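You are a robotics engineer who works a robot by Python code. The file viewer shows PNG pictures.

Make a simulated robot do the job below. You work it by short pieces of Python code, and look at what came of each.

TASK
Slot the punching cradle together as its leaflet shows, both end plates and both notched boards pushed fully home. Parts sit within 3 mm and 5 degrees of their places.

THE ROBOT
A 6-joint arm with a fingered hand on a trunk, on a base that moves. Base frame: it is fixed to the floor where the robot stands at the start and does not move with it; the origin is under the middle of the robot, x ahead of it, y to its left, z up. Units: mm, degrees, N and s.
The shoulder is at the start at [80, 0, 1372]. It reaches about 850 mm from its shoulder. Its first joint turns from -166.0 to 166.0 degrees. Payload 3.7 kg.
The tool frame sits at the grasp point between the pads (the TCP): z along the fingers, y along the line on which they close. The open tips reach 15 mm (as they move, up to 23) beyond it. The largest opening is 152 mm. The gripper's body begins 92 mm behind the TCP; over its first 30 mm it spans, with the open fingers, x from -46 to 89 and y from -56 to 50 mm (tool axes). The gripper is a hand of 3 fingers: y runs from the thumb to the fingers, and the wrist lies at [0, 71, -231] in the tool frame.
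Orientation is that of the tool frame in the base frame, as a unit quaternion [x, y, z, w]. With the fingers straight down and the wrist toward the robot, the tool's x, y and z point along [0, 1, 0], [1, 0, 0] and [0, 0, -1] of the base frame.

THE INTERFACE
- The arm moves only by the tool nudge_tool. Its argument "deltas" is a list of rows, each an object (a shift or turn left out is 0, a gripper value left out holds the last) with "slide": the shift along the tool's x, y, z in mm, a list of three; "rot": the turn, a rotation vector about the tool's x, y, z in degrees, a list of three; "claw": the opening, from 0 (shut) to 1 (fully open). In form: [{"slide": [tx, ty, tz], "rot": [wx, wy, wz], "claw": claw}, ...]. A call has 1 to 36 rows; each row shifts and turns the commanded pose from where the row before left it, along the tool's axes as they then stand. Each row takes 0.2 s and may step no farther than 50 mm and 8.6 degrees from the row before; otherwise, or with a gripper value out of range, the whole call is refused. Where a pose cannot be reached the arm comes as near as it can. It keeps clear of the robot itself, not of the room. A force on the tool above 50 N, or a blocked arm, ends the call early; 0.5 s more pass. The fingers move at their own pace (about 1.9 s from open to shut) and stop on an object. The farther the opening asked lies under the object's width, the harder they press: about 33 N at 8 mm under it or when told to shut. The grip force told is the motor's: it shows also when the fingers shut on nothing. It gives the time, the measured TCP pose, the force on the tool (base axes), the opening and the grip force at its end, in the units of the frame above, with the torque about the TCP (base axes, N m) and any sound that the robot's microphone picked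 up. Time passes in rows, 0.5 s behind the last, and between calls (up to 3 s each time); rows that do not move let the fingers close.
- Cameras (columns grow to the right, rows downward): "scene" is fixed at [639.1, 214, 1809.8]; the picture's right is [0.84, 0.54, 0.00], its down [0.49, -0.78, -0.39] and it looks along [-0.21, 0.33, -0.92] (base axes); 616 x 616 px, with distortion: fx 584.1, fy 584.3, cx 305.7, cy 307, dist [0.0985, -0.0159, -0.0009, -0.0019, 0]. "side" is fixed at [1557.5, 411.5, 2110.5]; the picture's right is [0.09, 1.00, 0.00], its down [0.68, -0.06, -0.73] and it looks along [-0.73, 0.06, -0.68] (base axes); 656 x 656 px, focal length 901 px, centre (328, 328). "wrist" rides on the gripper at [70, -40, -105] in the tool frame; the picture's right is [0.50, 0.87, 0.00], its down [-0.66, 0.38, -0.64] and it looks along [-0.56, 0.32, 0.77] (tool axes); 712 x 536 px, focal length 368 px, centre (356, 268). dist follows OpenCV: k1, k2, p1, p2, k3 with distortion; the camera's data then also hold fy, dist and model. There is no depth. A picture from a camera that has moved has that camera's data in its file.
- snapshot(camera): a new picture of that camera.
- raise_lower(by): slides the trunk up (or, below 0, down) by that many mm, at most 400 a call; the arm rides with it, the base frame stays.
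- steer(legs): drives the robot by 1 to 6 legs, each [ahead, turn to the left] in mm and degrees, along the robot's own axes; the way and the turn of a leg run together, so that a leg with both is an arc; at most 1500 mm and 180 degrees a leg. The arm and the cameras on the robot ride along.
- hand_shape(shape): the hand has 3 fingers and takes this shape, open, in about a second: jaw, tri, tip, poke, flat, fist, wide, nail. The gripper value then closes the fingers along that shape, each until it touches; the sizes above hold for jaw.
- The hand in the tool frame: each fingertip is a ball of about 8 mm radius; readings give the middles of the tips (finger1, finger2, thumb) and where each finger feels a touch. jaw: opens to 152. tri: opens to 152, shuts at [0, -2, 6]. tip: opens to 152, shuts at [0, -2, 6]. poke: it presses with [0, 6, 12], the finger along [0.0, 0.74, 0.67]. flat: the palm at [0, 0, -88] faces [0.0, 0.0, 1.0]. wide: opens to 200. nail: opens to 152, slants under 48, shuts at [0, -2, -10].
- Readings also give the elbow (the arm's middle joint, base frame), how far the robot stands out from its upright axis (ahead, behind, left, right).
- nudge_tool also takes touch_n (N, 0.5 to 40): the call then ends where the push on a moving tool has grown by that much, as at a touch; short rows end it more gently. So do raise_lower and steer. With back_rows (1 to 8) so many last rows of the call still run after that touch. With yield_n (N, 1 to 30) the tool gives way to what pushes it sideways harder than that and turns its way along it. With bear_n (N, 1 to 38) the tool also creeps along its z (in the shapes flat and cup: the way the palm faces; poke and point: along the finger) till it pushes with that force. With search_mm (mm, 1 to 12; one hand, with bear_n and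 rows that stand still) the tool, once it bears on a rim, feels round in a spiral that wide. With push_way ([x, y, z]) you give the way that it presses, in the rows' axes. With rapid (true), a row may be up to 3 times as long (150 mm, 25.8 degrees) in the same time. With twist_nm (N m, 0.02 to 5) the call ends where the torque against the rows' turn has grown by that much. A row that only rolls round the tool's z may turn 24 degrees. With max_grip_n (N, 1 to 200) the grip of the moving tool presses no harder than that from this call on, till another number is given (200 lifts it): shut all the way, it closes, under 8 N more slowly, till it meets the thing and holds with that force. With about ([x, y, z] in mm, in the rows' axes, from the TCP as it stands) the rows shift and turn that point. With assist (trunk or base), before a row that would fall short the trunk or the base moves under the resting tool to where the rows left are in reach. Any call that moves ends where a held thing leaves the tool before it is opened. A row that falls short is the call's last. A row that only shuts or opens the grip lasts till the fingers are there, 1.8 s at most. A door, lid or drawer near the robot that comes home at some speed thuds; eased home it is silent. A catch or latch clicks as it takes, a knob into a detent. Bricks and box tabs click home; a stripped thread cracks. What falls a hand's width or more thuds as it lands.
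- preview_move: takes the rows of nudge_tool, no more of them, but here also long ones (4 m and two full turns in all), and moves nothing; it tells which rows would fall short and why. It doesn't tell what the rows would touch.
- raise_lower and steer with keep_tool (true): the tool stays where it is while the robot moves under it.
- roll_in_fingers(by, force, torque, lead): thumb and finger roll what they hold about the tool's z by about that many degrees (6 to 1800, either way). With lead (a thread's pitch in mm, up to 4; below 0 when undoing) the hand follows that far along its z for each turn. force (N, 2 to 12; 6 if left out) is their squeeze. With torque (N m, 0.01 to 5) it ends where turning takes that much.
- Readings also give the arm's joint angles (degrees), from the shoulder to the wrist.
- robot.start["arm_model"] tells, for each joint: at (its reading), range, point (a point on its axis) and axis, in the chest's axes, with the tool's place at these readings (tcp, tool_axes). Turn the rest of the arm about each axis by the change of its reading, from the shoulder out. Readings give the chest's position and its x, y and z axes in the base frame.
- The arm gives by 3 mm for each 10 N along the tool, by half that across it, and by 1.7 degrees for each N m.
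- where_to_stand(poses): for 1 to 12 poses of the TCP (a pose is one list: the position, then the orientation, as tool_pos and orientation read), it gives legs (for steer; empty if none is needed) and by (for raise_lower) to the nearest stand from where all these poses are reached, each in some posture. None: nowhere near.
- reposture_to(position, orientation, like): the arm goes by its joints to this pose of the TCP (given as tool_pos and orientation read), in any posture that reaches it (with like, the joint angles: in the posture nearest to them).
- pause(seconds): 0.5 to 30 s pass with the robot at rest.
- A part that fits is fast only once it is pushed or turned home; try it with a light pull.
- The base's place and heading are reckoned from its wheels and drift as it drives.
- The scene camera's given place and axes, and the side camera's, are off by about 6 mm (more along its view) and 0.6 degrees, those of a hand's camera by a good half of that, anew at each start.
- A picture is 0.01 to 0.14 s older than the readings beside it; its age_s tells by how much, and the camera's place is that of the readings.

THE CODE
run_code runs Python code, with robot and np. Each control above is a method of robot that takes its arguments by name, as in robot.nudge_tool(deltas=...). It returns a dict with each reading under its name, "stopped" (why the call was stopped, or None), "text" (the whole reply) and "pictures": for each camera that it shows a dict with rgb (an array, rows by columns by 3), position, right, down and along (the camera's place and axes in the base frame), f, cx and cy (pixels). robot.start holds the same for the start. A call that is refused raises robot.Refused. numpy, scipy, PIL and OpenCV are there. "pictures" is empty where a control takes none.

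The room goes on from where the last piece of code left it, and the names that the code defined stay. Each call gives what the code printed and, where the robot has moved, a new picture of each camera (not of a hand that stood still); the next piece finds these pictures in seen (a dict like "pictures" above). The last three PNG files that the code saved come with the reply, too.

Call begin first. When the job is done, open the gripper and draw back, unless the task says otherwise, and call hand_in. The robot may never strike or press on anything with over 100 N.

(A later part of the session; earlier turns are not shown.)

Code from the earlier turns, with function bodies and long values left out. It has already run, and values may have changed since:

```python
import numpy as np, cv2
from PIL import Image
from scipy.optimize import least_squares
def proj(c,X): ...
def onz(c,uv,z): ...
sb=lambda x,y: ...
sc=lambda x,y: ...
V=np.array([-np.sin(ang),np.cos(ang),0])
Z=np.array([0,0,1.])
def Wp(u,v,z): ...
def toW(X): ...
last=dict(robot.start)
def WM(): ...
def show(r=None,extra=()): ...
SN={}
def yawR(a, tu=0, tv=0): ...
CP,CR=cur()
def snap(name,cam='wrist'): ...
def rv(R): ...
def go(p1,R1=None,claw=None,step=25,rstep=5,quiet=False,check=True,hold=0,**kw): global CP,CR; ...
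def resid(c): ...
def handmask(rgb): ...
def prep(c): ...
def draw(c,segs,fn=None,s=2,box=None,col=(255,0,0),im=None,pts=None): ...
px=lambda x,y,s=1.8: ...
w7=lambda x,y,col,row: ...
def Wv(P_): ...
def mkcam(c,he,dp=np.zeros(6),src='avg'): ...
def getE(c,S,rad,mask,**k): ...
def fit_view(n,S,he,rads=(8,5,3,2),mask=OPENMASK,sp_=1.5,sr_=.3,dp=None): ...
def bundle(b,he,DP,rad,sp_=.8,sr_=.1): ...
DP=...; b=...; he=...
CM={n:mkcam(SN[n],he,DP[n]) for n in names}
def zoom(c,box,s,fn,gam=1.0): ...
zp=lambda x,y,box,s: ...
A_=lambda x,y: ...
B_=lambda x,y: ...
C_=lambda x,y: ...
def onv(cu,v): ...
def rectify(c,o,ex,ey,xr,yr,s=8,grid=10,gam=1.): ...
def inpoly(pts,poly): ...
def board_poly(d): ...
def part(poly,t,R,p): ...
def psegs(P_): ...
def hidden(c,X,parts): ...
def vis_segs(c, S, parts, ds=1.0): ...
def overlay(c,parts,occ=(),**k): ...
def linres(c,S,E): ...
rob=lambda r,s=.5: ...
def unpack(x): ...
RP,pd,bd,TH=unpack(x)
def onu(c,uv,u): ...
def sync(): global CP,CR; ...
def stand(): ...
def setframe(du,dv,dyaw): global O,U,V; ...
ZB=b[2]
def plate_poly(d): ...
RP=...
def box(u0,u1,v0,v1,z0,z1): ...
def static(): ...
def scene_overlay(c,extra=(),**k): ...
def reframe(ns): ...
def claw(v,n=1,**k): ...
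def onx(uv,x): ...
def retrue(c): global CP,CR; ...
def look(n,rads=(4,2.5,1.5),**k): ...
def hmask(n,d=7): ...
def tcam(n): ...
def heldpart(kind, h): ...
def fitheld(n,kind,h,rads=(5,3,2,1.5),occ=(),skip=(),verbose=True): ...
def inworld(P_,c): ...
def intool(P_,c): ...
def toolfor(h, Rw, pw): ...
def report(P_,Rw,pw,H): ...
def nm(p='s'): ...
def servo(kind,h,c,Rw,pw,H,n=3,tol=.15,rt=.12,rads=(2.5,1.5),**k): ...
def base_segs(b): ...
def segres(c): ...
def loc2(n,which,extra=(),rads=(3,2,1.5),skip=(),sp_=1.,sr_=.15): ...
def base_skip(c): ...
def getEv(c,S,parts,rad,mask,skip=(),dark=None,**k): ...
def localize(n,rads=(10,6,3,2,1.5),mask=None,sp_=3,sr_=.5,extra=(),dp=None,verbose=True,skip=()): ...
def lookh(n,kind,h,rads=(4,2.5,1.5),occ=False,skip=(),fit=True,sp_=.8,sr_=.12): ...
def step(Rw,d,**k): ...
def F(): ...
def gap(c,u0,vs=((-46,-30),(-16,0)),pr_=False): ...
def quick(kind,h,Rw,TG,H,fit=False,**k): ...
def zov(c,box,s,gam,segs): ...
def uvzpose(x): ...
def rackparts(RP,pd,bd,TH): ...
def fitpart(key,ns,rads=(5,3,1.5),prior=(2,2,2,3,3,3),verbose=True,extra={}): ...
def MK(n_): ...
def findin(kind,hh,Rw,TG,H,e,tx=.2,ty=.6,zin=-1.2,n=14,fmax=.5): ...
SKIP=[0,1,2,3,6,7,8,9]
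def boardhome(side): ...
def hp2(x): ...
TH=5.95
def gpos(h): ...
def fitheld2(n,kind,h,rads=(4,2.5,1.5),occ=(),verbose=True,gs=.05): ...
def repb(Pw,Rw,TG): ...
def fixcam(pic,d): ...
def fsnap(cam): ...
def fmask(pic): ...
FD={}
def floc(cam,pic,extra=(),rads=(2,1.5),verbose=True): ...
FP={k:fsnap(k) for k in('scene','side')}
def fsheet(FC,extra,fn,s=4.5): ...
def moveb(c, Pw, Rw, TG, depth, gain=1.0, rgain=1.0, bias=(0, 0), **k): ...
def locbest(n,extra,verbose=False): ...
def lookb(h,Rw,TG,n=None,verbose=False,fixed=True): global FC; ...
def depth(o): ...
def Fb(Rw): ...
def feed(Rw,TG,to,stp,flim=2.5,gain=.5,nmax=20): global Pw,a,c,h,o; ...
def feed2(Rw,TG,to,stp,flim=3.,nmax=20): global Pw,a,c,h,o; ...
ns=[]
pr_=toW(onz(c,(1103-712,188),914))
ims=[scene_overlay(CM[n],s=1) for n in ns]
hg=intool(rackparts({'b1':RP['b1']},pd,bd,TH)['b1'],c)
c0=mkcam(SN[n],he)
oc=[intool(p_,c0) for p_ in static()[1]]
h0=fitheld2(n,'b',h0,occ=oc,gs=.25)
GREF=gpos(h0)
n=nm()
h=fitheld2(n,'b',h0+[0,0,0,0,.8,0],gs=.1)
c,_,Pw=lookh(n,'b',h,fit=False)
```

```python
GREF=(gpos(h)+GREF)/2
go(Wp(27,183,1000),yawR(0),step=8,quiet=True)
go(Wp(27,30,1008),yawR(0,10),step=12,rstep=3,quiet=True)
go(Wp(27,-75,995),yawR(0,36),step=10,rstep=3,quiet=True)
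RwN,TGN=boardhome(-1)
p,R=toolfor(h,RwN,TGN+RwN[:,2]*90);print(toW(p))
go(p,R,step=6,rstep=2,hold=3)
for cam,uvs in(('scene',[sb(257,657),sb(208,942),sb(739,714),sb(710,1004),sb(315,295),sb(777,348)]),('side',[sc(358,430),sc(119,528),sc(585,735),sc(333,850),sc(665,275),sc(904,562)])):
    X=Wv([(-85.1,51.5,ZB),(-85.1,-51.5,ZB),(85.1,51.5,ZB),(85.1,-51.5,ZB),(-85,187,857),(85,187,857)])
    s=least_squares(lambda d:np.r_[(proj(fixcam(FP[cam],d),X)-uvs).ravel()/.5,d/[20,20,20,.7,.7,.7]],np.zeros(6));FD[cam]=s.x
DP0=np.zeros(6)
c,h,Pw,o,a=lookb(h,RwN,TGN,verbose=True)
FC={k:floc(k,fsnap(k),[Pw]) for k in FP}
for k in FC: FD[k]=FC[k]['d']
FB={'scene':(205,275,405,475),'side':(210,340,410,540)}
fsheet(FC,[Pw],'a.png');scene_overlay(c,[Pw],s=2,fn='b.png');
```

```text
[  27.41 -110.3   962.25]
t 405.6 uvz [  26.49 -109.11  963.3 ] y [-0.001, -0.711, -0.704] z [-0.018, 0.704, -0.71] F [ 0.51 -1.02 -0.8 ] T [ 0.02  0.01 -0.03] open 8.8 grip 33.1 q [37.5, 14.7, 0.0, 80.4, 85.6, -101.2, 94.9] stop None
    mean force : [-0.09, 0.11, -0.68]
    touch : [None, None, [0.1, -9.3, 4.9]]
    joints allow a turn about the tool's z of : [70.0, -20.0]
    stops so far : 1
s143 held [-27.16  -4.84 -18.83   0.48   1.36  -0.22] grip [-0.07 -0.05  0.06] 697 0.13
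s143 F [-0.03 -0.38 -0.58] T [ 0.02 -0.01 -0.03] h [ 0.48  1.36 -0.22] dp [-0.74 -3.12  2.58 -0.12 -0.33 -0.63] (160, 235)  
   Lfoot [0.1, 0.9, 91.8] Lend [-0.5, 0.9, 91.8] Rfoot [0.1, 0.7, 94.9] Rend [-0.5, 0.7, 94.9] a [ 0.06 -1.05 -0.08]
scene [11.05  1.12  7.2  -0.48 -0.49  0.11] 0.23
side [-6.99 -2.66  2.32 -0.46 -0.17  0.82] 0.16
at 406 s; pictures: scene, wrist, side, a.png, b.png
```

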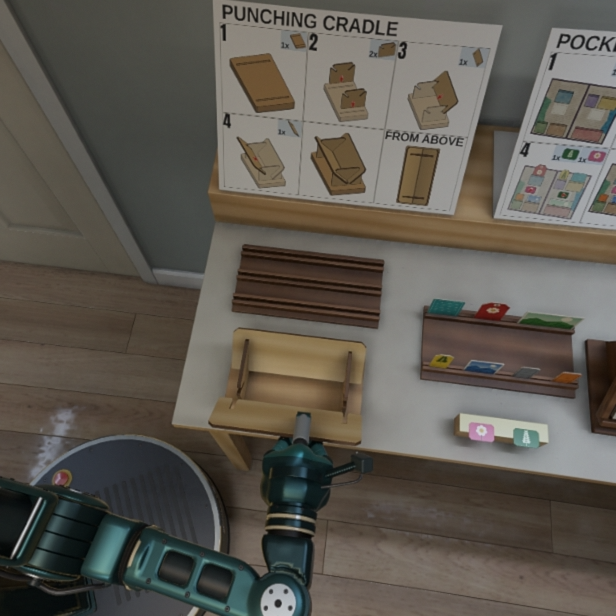

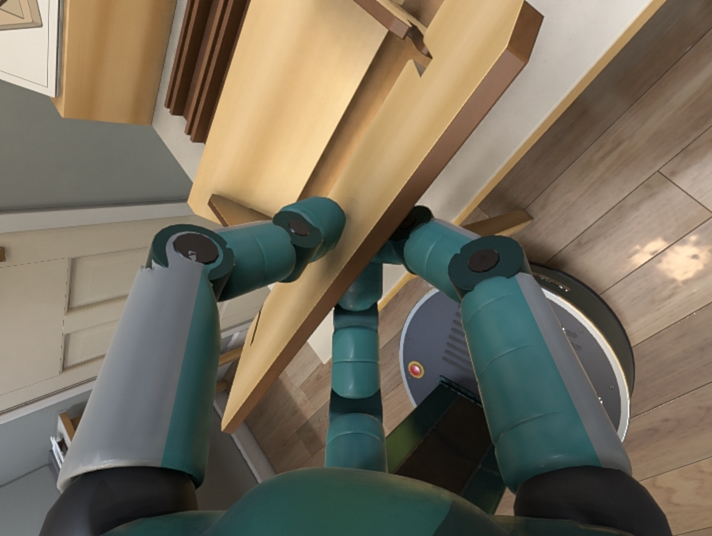

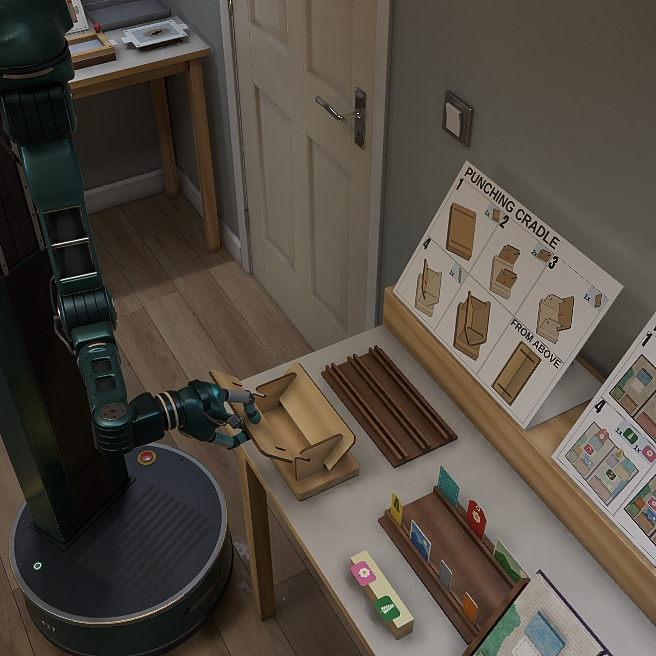

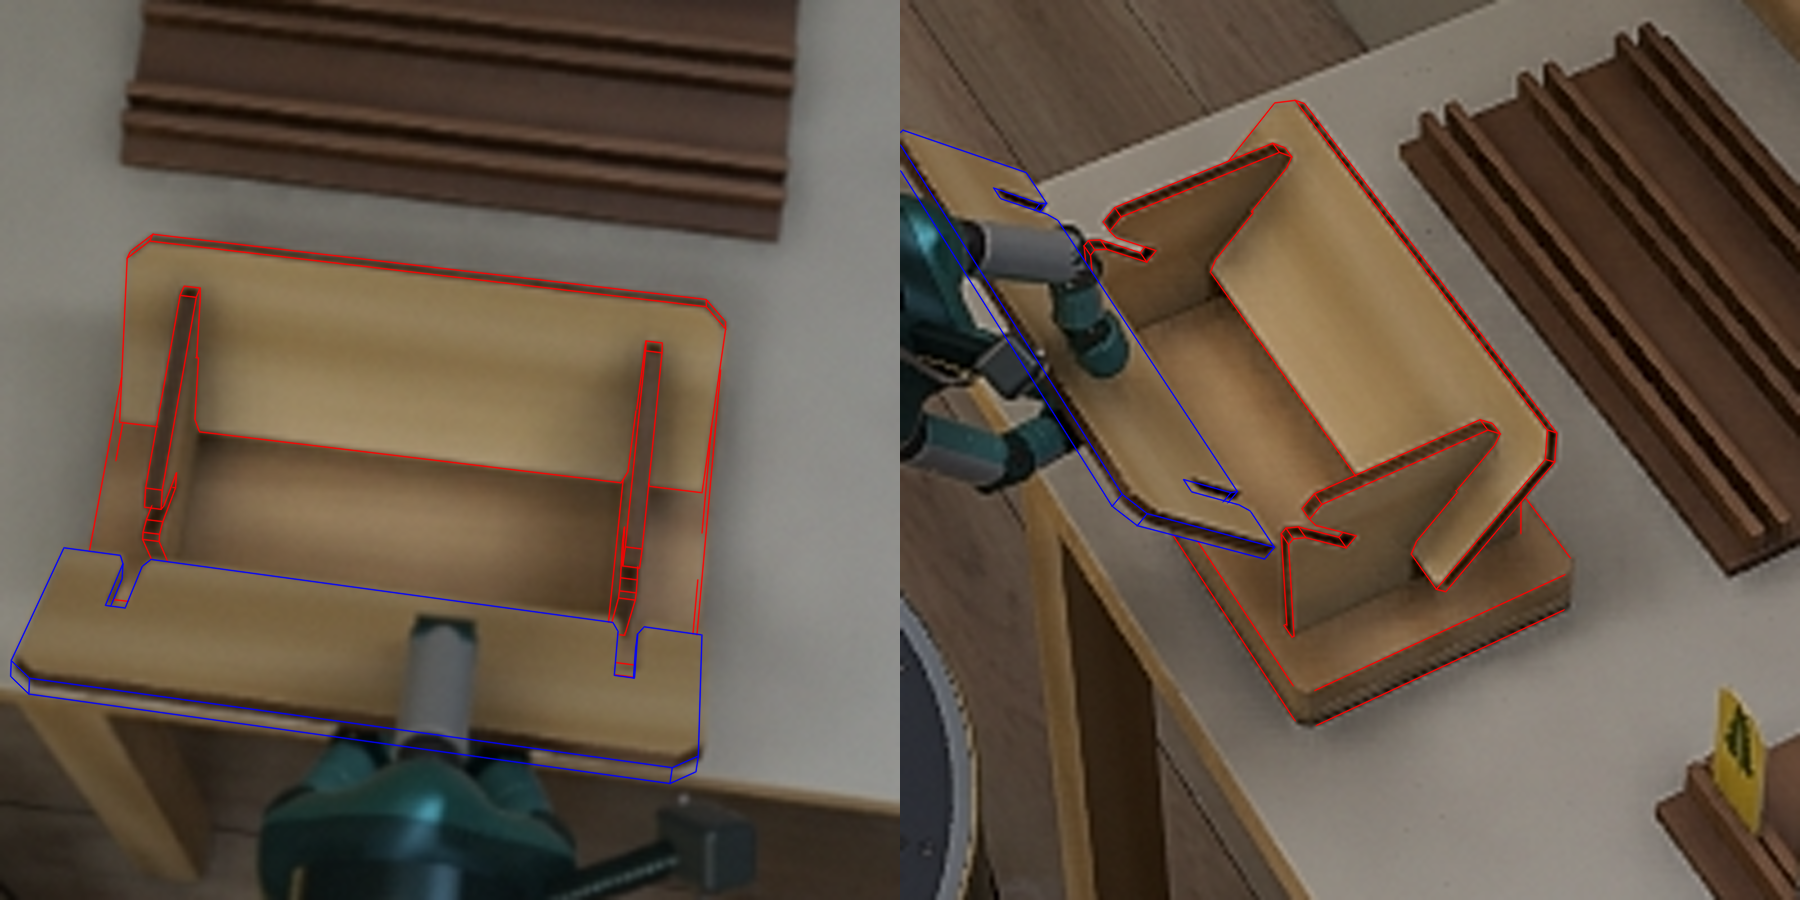

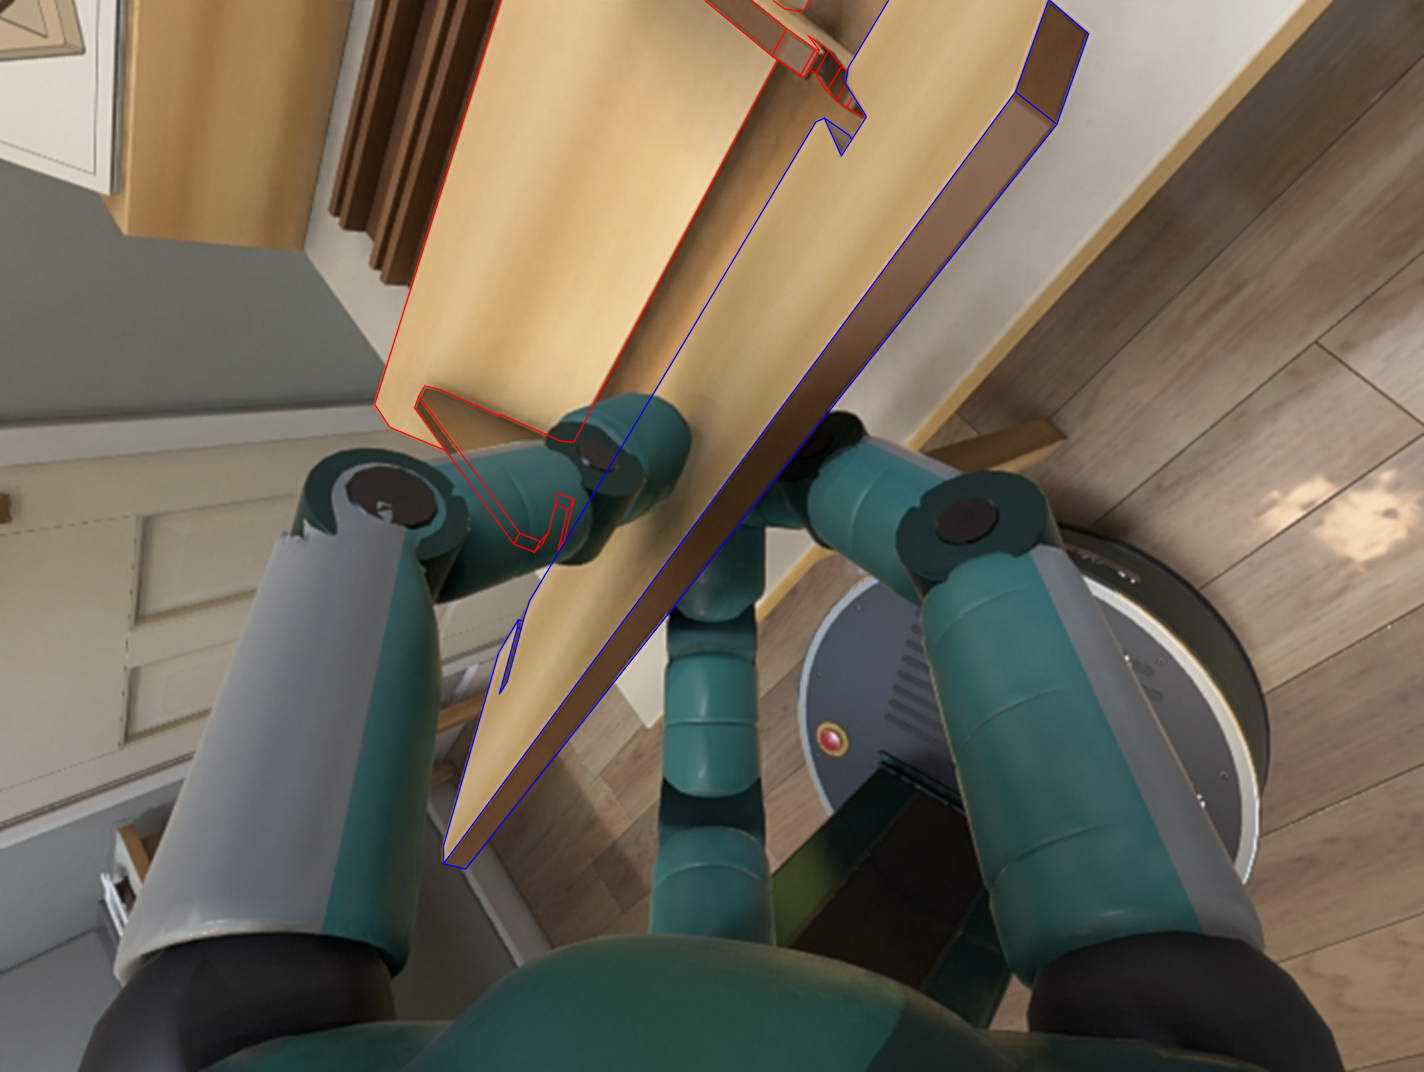

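```python
def wts(E,k=8.): return np.concatenate([np.full(len(pp),min(1,np.sqrt(k/len(pp)))) for i,pp in E]) if E else np.zeros(0)
# fixed cameras: calibrate on the start picture (full rack) and the present one
RPnow=dict(RP);RP0={'A':np.array([-68.1,140.1,912.5,0,0,0]),'B':np.array([68,140.1,912.5,0,0,0]),'b1':np.array([0,190.05,902.7,0,0,0]),'b2':np.array([0,240.05,902.7,0,0,0])}
for cam in('scene','side'):
    p0=dict(robot.start['pictures'][cam]);p0['cx']-=.5;p0['cy']-=.5;prep(p0);p1=fsnap(cam);d=FD[cam].copy()
    for rad in(2,1.5,1.2):
        sets=[]
        for pic,rp,ex,sk_ in((p0,RP0,[],[]),(p1,RPnow,[Pw],SKIP)):
            RP=rp;ps,occ=static();S=np.concatenate([base_segs(b)]+[psegs(p_) for p_ in ps]);cc=fixcam(pic,d)
            sets.append((pic,S,getEv(cc,S,ps+occ+ex,rad,fmask(pic),skip=[12,13,14,15]+sk_,trim=1.5,sp=1.5)))
        d=least_squares(lambda x:np.concatenate([rob(linres(fixcam(pic,x),S,E),.4)*wts(E,12) for pic,S,E in sets]+[x/[12,12,12,.6,.6,.6]]),d,max_nfev=20).x
    FD[cam]=d;print(cam,d)
RP=RPnow
def lookb(h,Rw,TG,n=None,verbose=False):
    global FC
    if n is None: n=nm();snap(n)
    allp=sum(static(),[]);ps,occ=static();S=np.concatenate([base_segs(b)]+[psegs(p_) for p_ in ps]);m=hmask(n);cT=tcam(n)
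    c0=mkcam(SN[n],he,DP0);h=fitheld2(n,'b',h,occ=[intool(p_,c0) for p_ in allp],verbose=verbose,rads=(3,1.5));h0=h.copy()
    FC={}
    for k in('scene','side'):
        pic=fsnap(k);FC[k]=fixcam(pic,FD[k]);FC[k]['m']=fmask(pic)
    x=np.r_[DP0,h]
    for rad in(7,4,2.5,1.5):
        c=mkcam(SN[n],he,x[:6]);P_=heldpart('b',x[6:]);Pw=inworld(P_,c)
        E=getEv(c,S,allp+[Pw],rad,m,skip=base_skip(c)+SKIP,trim=2,sp=2.5)
        Eh=getEv(cT,psegs(P_),[P_]+[intool(p_,c) for p_ in allp],1.5,m,trim=2,sp=3)
        Ef={k:getEv(FC[k],psegs(Pw),[Pw]+allp,max(1.2,rad/3),FC[k]['m'],trim=1.5,sp=1.5) for k in FC}
        w,wh,wf=wts(E),wts(Eh),{k:wts(Ef[k]) for k in FC}
        def f(x):
            c=mkcam(SN[n],he,x[:6]);P_=heldpart('b',x[6:]);Sw=psegs(inworld(P_,c))
            return np.concatenate([rob(linres(c,S,E),max(.5,rad/4))*w,rob(linres(cT,psegs(P_),Eh))*wh]+[rob(linres(FC[k],Sw,Ef[k]),.5)*wf[k] for k in FC]+[(x[:6]-DP0)/[1.2,1.2,1.2,.2,.2,.2],(gpos(x[6:])-GREF)/.15,(x[9:]-h0[3:])/1.])
        x=least_squares(f,x,max_nfev=12).x
    c=mkcam(SN[n],he,x[:6]);h=x[6:];DP[n]=x[:6];CM[n]=c;r=linres(c,S,E);c['score']=(int((abs(r)<.6).sum()),len(r));Pw=inworld(heldpart('b',h),c)
    print(n,'F',Rw.T@np.array(last.get('mean force',last['wrist_force'])),'T',Rw.T@np.array(last['ft_torque']),'h',h[3:],'dp',DP[n],c['score'],last['stopped'] or '',[(k_,v) for k_,v in last.items() if 'sound' in k_ or 'hear' in k_] or '')
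    o,a=repb(Pw,Rw,TG);return c,h,Pw,o,a
c,h,Pw,o,a=lookb(h,RwN,TGN)
fsheet(FC,[Pw],'a.png');scene_overlay(c,[Pw],s=8,box=(340,0,470,110),fn='b.png');
```

```text
scene [10.98  1.51  6.59  0.05 -0.16  0.07]
side [-9.1  -1.59 -0.48 -0.21  0.04  0.81]
s144 F [-0.03 -0.38 -0.58] T [ 0.02 -0.01 -0.03] h [ 0.4   1.46 -0.26] dp [ 0.16 -0.68  0.82 -0.08 -0.01 -0.05] (200, 223)  
   Lfoot [0.5, 1.0, 90.0] Lend [0.2, 1.0, 90.0] Rfoot [0.5, 1.5, 91.5] Rend [0.2, 1.4, 91.5] a [ 0.02 -0.51  0.14]
at 406 s; pictures: a.png, b.png
```

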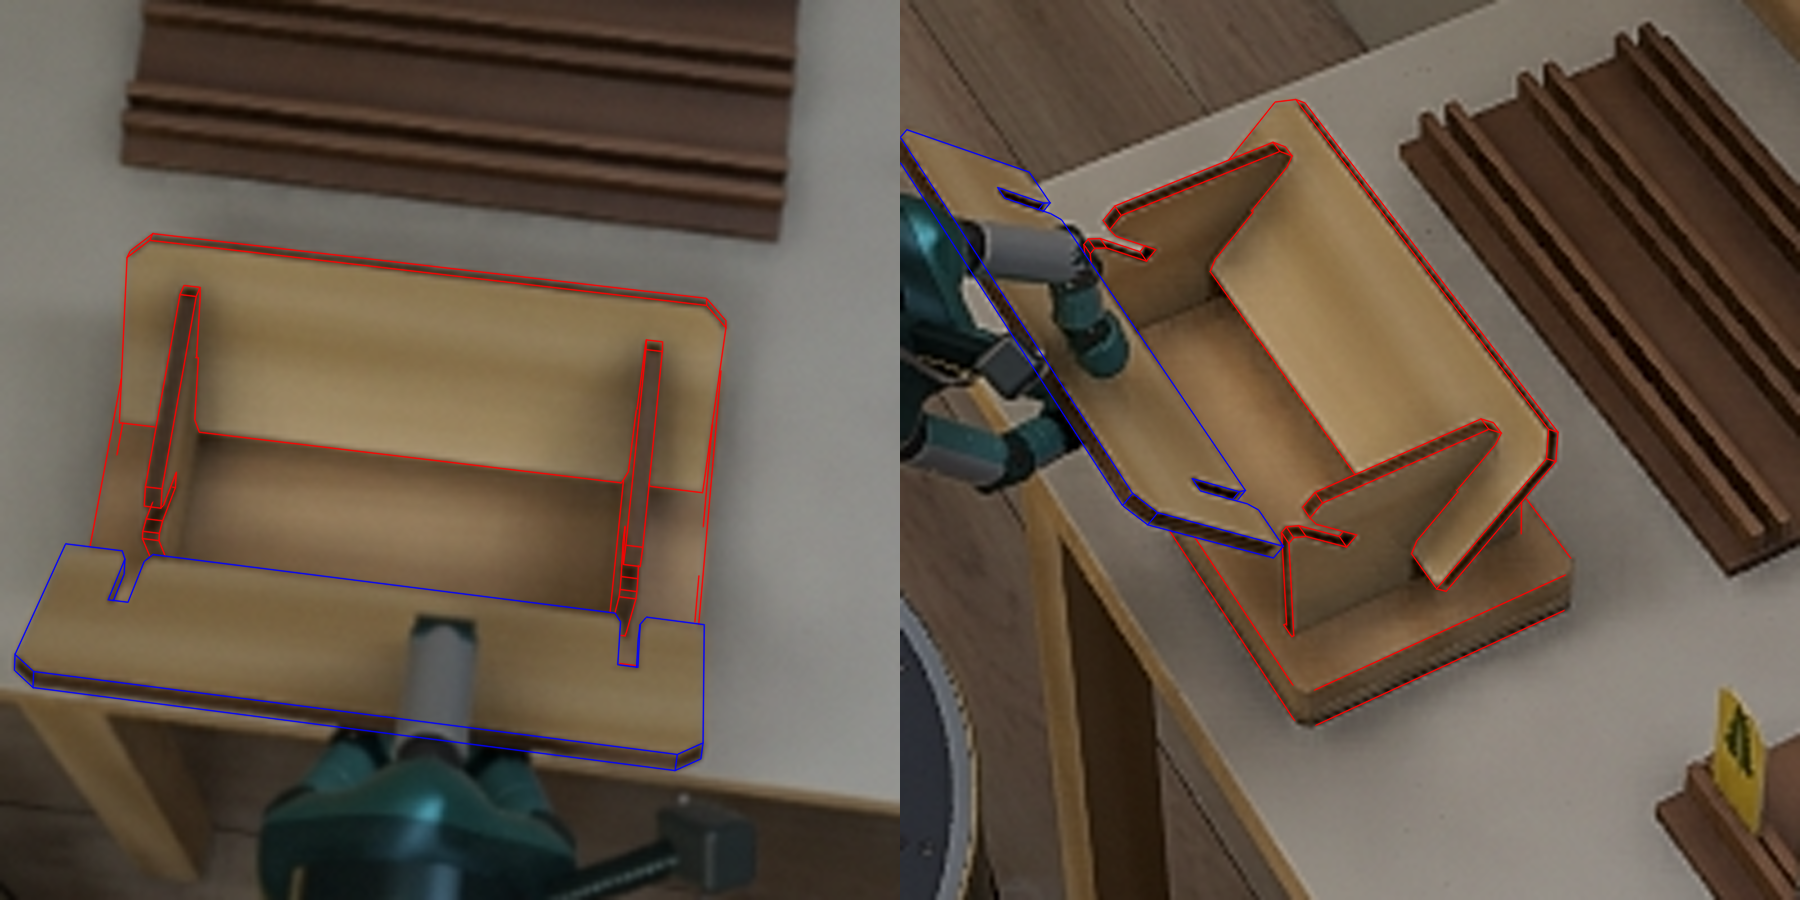

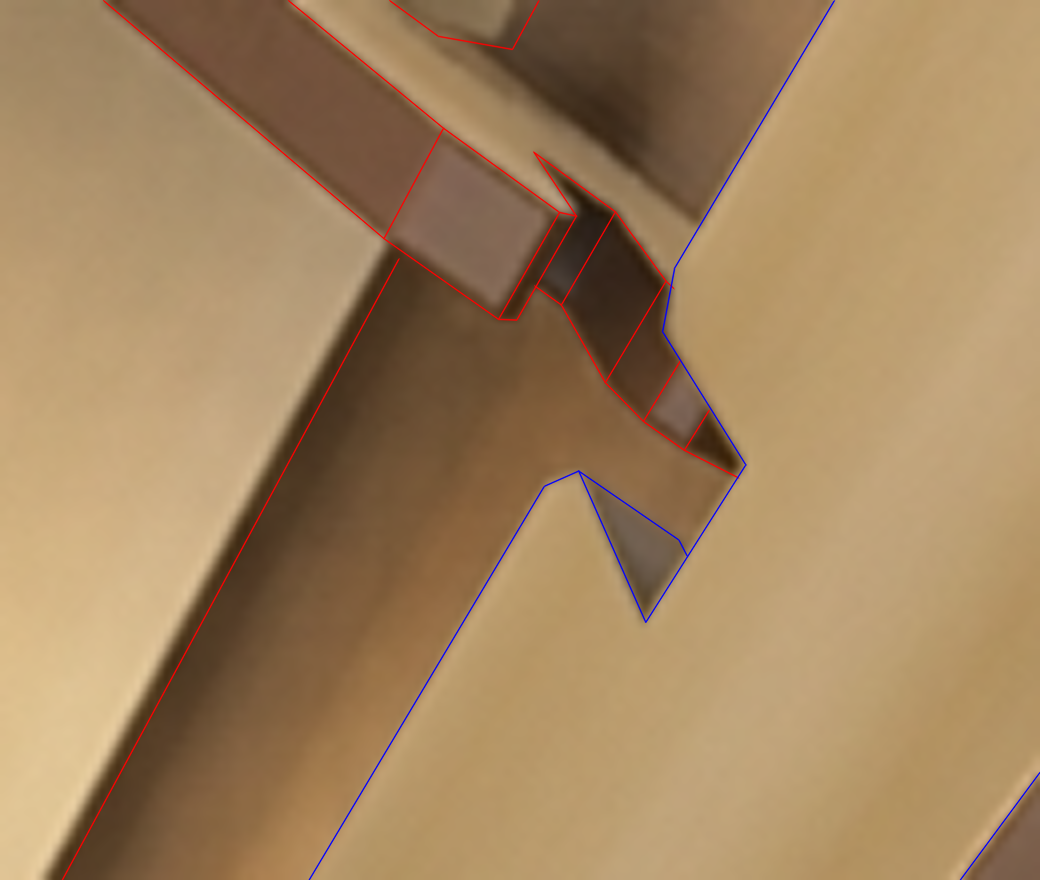

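```python
bd[5]=HB=76.1;DP0=np.array([.1,-.4,.4,-.05,0,0])
moveb(c,Pw,RwN,TGN,76);c,h,Pw,o,a=lookb(h,RwN,TGN)
moveb(c,Pw,RwN,TGN,65,gain=.7,rgain=.5);c,h,Pw,o,a=lookb(h,RwN,TGN)
e=(o['Lend']+o['Rend'])/2
if np.abs(e[:2]).max()>1.0:
    moveb(c,Pw,RwN,TGN,63.5,gain=.6,rgain=0);c,h,Pw,o,a=lookb(h,RwN,TGN);e=(o['Lend']+o['Rend'])/2
if np.abs(e[:2]).max()<1.2: feed(RwN,TGN,37,4.5)
fsheet(FC,[Pw],'a.png');scene_overlay(c,[Pw],s=8,box=(340,0,470,110),fn='b.png');
```

```text
s145 F [-0.08 -0.37 -0.56] T [-0.04  0.03  0.01] h [ 0.49  1.52 -0.29] dp [ 0.18 -0.02  1.79 -0.07 -0.1  -0.01] (187, 279)  
   Lfoot [1.6, 0.1, 77.0] Lend [1.6, 0.1, 77.0] Rfoot [1.6, 1.1, 77.0] Rend [1.6, 1.1, 77.0] a [ 0.01 -0.01  0.33]
s146 F [-0.27 -0.55 -0.14] T [-0.01 -0.04  0.05] h [ 0.49  1.47 -0.28] dp [-0.73 -0.82  1.26 -0.17 -0.05 -0.14] (190, 281)  
   Lfoot [-1.0, -1.0, 65.1] Lend [-0.9, -1.0, 65.1] Rfoot [-1.0, -0.5, 64.8] Rend [-0.9, -0.5, 64.8] a [-0.07  0.1   0.16]
s147 F [ 0.35 -0.56 -0.79] T [-0.03  0.01  0.  ] h [ 0.5   1.48 -0.28] dp [ 0.37 -0.48  0.69 -0.18 -0.11 -0.14] (243, 348)  
   Lfoot [0.2, -0.5, 61.0] Lend [0.2, -0.5, 61.0] Rfoot [0.2, -0.1, 60.6] Rend [0.2, -0.0, 60.6] a [-0.07  0.11  0.16]
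s148 F [ 0.09 -0.54 -0.4 ] T [-0.03  0.03  0.04] h [ 0.51  1.52 -0.29] dp [ 0.08 -1.48  0.39 -0.16 -0.03 -0.14] (226, 357)  
   Lfoot [-0.2, -0.8, 55.5] Lend [-0.2, -0.8, 55.5] Rfoot [-0.2, -0.4, 55.2] Rend [-0.2, -0.4, 55.2] a [-0.04  0.08  0.13]
s149 F [ 0.02 -0.58 -0.37] T [ 0.01 -0.04  0.03] h [ 0.52  1.51 -0.28] dp [ 0.5  -0.81  0.47 -0.16  0.   -0.13] (230, 368)  
   Lfoot [0.3, -0.3, 51.6] Lend [0.4, -0.3, 51.6] Rfoot [0.3, 0.0, 51.3] Rend [0.4, 0.0, 51.3] a [-0.02  0.12  0.11]
s150 F [ 0.   -0.83 -0.83] T [0.01 0.   0.01] h [ 0.46  1.52 -0.16] dp [ 0.15 -1.39  0.49 -0.16  0.01 -0.12] (247, 377)  
   Lfoot [0.2, 0.2, 47.0] Lend [0.2, 0.3, 47.0] Rfoot [0.2, 0.1, 46.7] Rend [0.2, 0.1, 46.7] a [-0.08  0.09 -0.05]
s151 F [ 0.39 -0.53 -0.22] T [ 0.   -0.02  0.05] h [ 0.52  1.54 -0.28] dp [-0.31  0.08  0.37 -0.2   0.03 -0.1 ] (231, 384)  
   Lfoot [-0.1, -0.4, 42.5] Lend [-0.0, -0.4, 42.5] Rfoot [-0.1, -0.1, 42.0] Rend [-0.0, -0.1, 42.0] a [-0.04  0.17  0.1 ]
s152 F [-0.53 -0.79 -0.32] T [-0.02  0.01  0.  ] h [ 0.45  1.54 -0.2 ] dp [ 1.13 -0.39  0.01 -0.44  0.3  -0.03] (263, 381)  
   Lfoot [0.3, 0.1, 37.8] Lend [0.5, 0.3, 37.8] Rfoot [0.3, -0.2, 36.7] Rend [0.5, -0.0, 36.7] a [-0.38  0.36 -0.11]
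s153 F [-0.32 -0.25 -0.45] T [ 0.   -0.01  0.01] h [ 0.53  1.51 -0.28] dp [-0.4  -1.64  0.22 -0.39  0.15 -0.04] (268, 413)  
   Lfoot [-0.1, -0.5, 34.0] Lend [0.0, -0.4, 34.0] Rfoot [-0.1, -0.4, 33.2] Rend [0.0, -0.3, 33.2] a [-0.25  0.28  0.03]
at 420 s; pictures: scene, wrist, side, a.png, b.png
```

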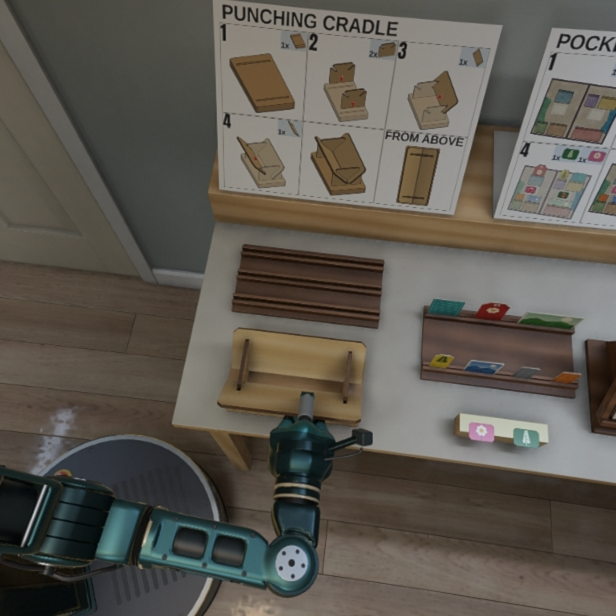

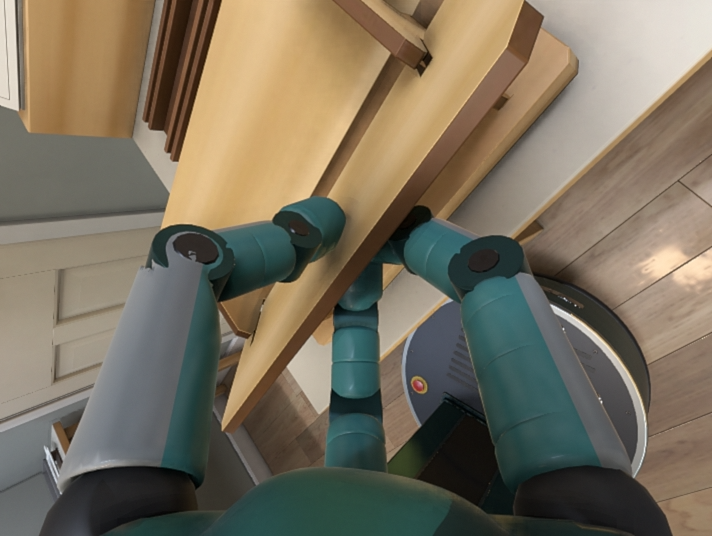

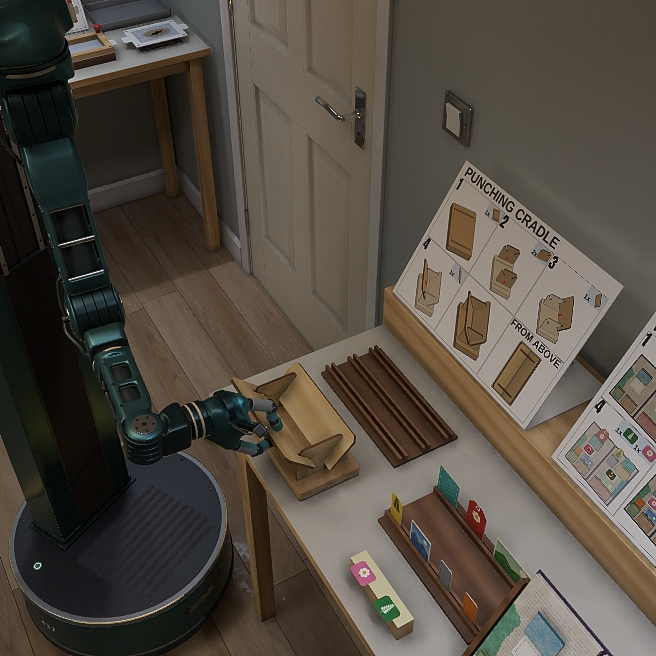

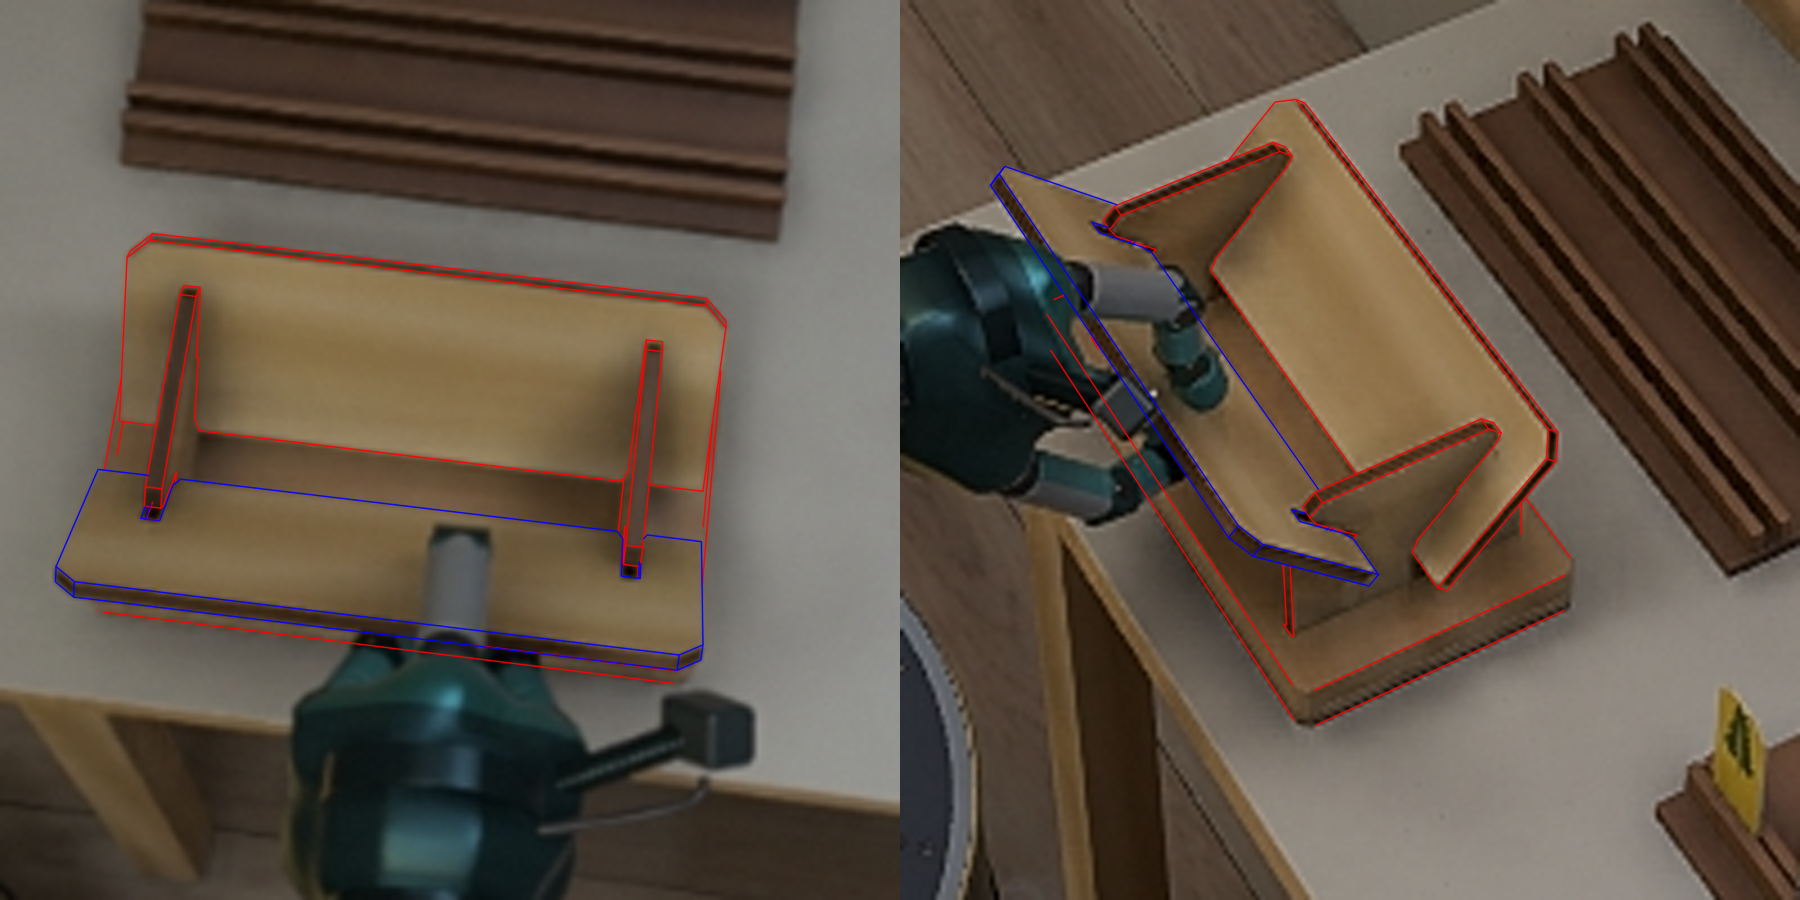

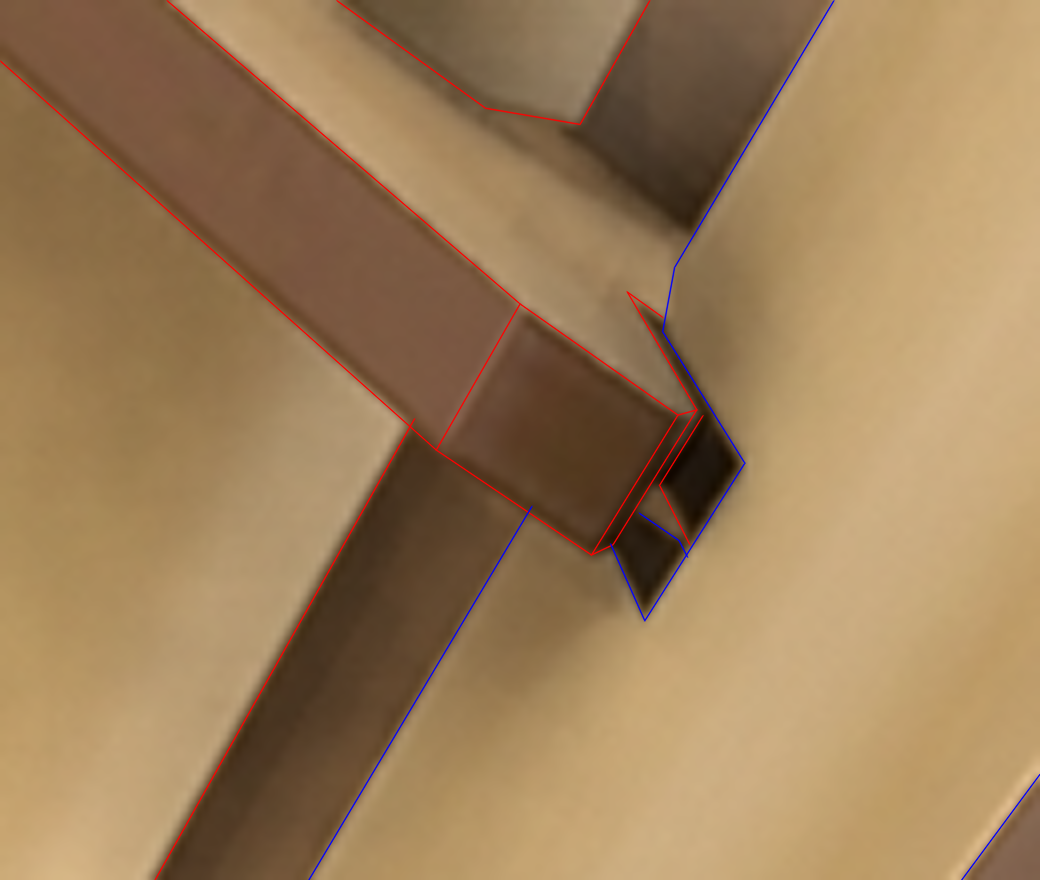

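```python
step(RwN,[0,.25,0],hold=1)
feed2(RwN,TGN,20,2,flim=2.5)
if np.linalg.norm(Fb(RwN))<2.5: feed2(RwN,TGN,4.5,2.5,flim=2.5)
if np.linalg.norm(Fb(RwN))<2.5: feed2(RwN,TGN,-4,1,flim=3.5,nmax=12)
fsheet(FC,[Pw],'a.png');show()
```

```text
s154 F [-0.27 -0.43 -0.38] T [-0.02 -0.02  0.02] h [ 0.53  1.51 -0.28] dp [ 0.48 -0.68  0.94 -0.43  0.14 -0.06] (258, 412)  
   Lfoot [-0.3, -0.9, 32.2] Lend [-0.1, -0.7, 32.2] Rfoot [-0.3, -0.7, 31.4] Rend [-0.1, -0.6, 31.4] a [-0.3   0.29  0.04]
s155 F [ 0.17 -0.59 -0.56] T [-0.03 -0.03 -0.  ] h [ 0.53  1.44 -0.28] dp [ 0.42 -0.67  0.87 -0.18  0.07 -0.15] (291, 420)  
   Lfoot [-0.4, -0.1, 29.9] Lend [-0.3, -0.1, 29.9] Rfoot [-0.4, -0.0, 29.2] Rend [-0.3, -0.0, 29.2] a [-0.05  0.25  0.03]
s156 F [ 0.05 -0.54 -0.71] T [-0.03 -0.03 -0.  ] h [ 0.52  1.51 -0.28] dp [-0.77 -0.6   0.55 -0.17  0.08 -0.19] (294, 423)  
   Lfoot [0.1, -0.6, 27.8] Lend [0.2, -0.6, 27.8] Rfoot [0.1, -0.4, 27.2] Rend [0.2, -0.4, 27.2] a [-0.06  0.19  0.07]
s157 F [ 0.15 -0.29 -0.53] T [-0.01  0.01  0.  ] h [ 0.52  1.52 -0.29] dp [ 0.14 -0.66  0.7  -0.2   0.08 -0.08] (296, 433)  
   Lfoot [-0.1, 0.2, 25.2] Lend [0.0, 0.2, 25.2] Rfoot [-0.1, 0.4, 24.7] Rend [0.0, 0.5, 24.7] a [-0.06  0.17  0.07]
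s158 F [-0.14 -0.49 -0.53] T [-0.03 -0.03  0.02] h [ 0.5   1.53 -0.28] dp [ 0.15 -0.29  0.16 -0.08  0.1  -0.18] (318, 396)  
   Lfoot [-0.1, 0.0, 23.4] Lend [-0.0, 0.0, 23.4] Rfoot [-0.1, -0.0, 23.0] Rend [-0.0, -0.0, 23.0] a [ 0.05  0.14 -0.01]
s159 F [ 0.01  0.27 -0.15] T [ 0.01 -0.04  0.01] h [ 0.68  1.42 -0.26] dp [ 0.59 -0.07  0.22 -0.06  0.35 -0.17] (278, 394)  
   Lfoot [-0.7, 0.0, 21.6] Lend [-0.5, -0.1, 21.6] Rfoot [-0.7, -0.5, 20.3] Rend [-0.5, -0.7, 20.3] a [ 0.23  0.43 -0.19]
s160 F [-0.   -0.6  -0.67] T [ 0.01 -0.    0.  ] h [ 0.54  1.58 -0.29] dp [-0.38 -1.08  0.42 -0.03  0.01 -0.25] (295, 402)  
   Lfoot [-0.3, 0.0, 18.0] Lend [-0.3, -0.0, 18.0] Rfoot [-0.3, -0.0, 18.2] Rend [-0.3, -0.1, 18.2] a [ 0.09 -0.05 -0.01]
s161 F [-0.02 -0.54 -0.65] T [-0.03 -0.03 -0.01] h [ 0.53  1.62 -0.27] dp [ 0.42 -0.56  0.88  0.04  0.1  -0.22] (303, 403)  
   Lfoot [-0.2, 0.2, 17.0] Lend [-0.2, 0.2, 17.0] Rfoot [-0.2, 0.2, 17.0] Rend [-0.2, 0.1, 17.0] a [ 0.11 -0.   -0.01]
s162 F [ 0.    0.52 -0.12] T [-0.01 -0.03  0.01] h [ 0.61  1.49 -0.22] dp [-0.05 -0.84  0.72  0.03  0.04 -0.23] (329, 389)  
   Lfoot [-0.4, -0.2, 14.6] Lend [-0.3, -0.3, 14.6] Rfoot [-0.4, -0.3, 14.2] Rend [-0.3, -0.5, 14.2] a [ 0.22  0.14 -0.06]
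s163 F [-0.14 -0.59 -0.17] T [ 0.   -0.01  0.01] h [ 0.53  1.56 -0.22] dp [ 0.39 -1.08  0.26  0.07  0.14 -0.17] (351, 404)  
   Lfoot [-0.5, 0.4, 11.6] Lend [-0.5, 0.3, 11.6] Rfoot [-0.5, 0.2, 11.2] Rend [-0.5, 0.1, 11.2] a [ 0.2   0.15 -0.07]
s164 F [ 0.15 -0.69 -0.34] T [ 0.01 -0.05 -0.02] h [ 0.56  1.59 -0.28] dp [ 0.34 -0.75  0.14  0.11  0.11 -0.23] (367, 411)  
   Lfoot [-0.4, 0.3, 9.8] Lend [-0.4, 0.1, 9.8] Rfoot [-0.4, 0.2, 9.6] Rend [-0.4, 0.1, 9.6] a [ 0.25  0.06 -0.01]
s165 F [ 0.1  -0.83 -0.21] T [-0.02 -0.    0.02] h [ 0.57  1.57 -0.22] dp [-0.04 -1.23  0.66  0.11  0.09 -0.15] (374, 412)  
   Lfoot [-0.5, 0.4, 6.4] Lend [-0.4, 0.3, 6.4] Rfoot [-0.5, 0.3, 6.2] Rend [-0.4, 0.1, 6.2] a [ 0.25  0.08 -0.06]
s166 F [ 0.11 -0.74 -0.25] T [-0.04 -0.01  0.01] h [ 0.51  1.62 -0.25] dp [-0.04 -0.78  0.4   0.16  0.18 -0.12] (376, 433)  
   Lfoot [-0.5, 0.5, 3.7] Lend [-0.5, 0.3, 3.7] Rfoot [-0.5, 0.3, 3.4] Rend [-0.5, 0.1, 3.4] a [ 0.28  0.1  -0.07]
s167 F [-0.15 -0.27 -0.59] T [-0.02 -0.01  0.01] h [ 0.56  1.6  -0.28] dp [-0.03 -0.72  0.46  0.11  0.15 -0.09] (402, 450)  
   Lfoot [-0.5, 0.2, 3.3] Lend [-0.4, 0.1, 3.3] Rfoot [-0.5, 0.2, 2.9] Rend [-0.4, 0.1, 2.9] a [0.29 0.13 0.  ]
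s168 F [ 0.06 -0.68 -0.52] T [-0.02 -0.01  0.01] h [ 0.56  1.58 -0.28] dp [ 0.35 -0.51 -0.2   0.1   0.17 -0.13] (390, 455)  
   Lfoot [-0.4, 0.1, 1.8] Lend [-0.3, -0.0, 1.8] Rfoot [-0.4, 0.1, 1.3] Rend [-0.3, -0.1, 1.3] a [ 0.29  0.17 -0.02]
s169 F [-0.36 -0.53 -0.6 ] T [-0.04 -0.    0.  ] h [ 0.56  1.59 -0.28] dp [ 0.37 -0.58 -0.27  0.14  0.17 -0.13] (382, 469)  
   Lfoot [-0.4, 0.2, 1.1] Lend [-0.3, 0.0, 1.1] Rfoot [-0.4, 0.1, 0.6] Rend [-0.4, -0.0, 0.6] a [ 0.32  0.17 -0.02]
s170 F [ 0.09 -0.43 -0.63] T [-0.    0.02  0.03] h [ 0.57  1.58 -0.27] dp [ 0.06 -0.89  0.25  0.12  0.19 -0.14] (391, 507)  
   Lfoot [-0.4, 0.1, -0.5] Lend [-0.3, -0.0, -0.5] Rfoot [-0.4, 0.0, -1.0] Rend [-0.3, -0.1, -1.0] a [ 0.33  0.18 -0.03]
s171 F [ 0.04 -0.57 -0.37] T [-0.04 -0.01  0.03] h [ 0.57  1.58 -0.27] dp [ 0.03 -0.85  0.25  0.13  0.18 -0.16] (388, 502)  
   Lfoot [-0.4, 0.1, -0.6] Lend [-0.3, -0.1, -0.6] Rfoot [-0.4, 0.0, -1.1] Rend [-0.3, -0.2, -1.1] a [ 0.34  0.16 -0.04]
s172 F [ 0.01 -0.26  0.43] T [-0.04 -0.01 -0.  ] h [ 0.56  1.32 -0.09] dp [-0.32 -0.93  0.01  0.17  0.19  0.02] (398, 512)  
   Lfoot [-0.7, 0.1, -1.0] Lend [-0.4, -0.1, -1.0] Rfoot [-0.7, -0.4, -2.6] Rend [-0.4, -0.5, -2.6] a [ 0.34  0.54 -0.16]
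s173 F [ 0.34 -0.63  0.65] T [ 0.01  0.02 -0.01] h [ 0.55  1.34 -0.09] dp [-0.27 -0.95  0.02  0.16  0.18  0.01] (386, 499)  
   Lfoot [-0.7, 0.1, -1.0] Lend [-0.4, -0.0, -1.0] Rfoot [-0.7, -0.4, -2.6] Rend [-0.4, -0.5, -2.6] a [ 0.33  0.51 -0.17]
s174 F [-0.26  0.68  2.91] T [-0.01  0.06  0.01] h [ 0.55  1.32 -0.06] dp [-0.25 -0.93  0.02  0.14  0.27  0.01] (373, 507)  
   Lfoot [-0.7, 0.1, -1.1] Lend [-0.4, -0.0, -1.1] Rfoot [-0.7, -0.4, -2.7] Rend [-0.4, -0.6, -2.7] a [ 0.37  0.55 -0.17]
s175 F [ 0.3  -0.57  3.97] T [ 0.02  0.01 -0.01] h [ 0.57  1.3  -0.03] dp [-0.16 -1.03  0.03  0.15  0.24  0.09] (362, 515)  
   Lfoot [-0.7, 0.2, -1.1] Lend [-0.4, 0.0, -1.1] Rfoot [-0.7, -0.3, -2.8] Rend [-0.4, -0.5, -2.8] a [ 0.39  0.56 -0.19]
t 450.0 uvz [ 26.55 -44.92 896.7 ] y [-0.002, -0.711, -0.704] z [-0.029, 0.703, -0.71] F [-0.68 -3.99  2.4 ] T [0.02 0.01 0.  ] open 8.9 grip 33.3 q [27.6, 16.3, 0.0, 63.3, 84.5, -90.4, 80.7] stop None
    mean force : [1.65, -2.77, 2.4]
    touch : [None, None, [0.0, -9.3, 4.7]]
    joints allow a turn about the tool's z of : [70.0, -50.0]
    stops so far : 1
at 450 s; pictures: scene, wrist, side, a.png
```

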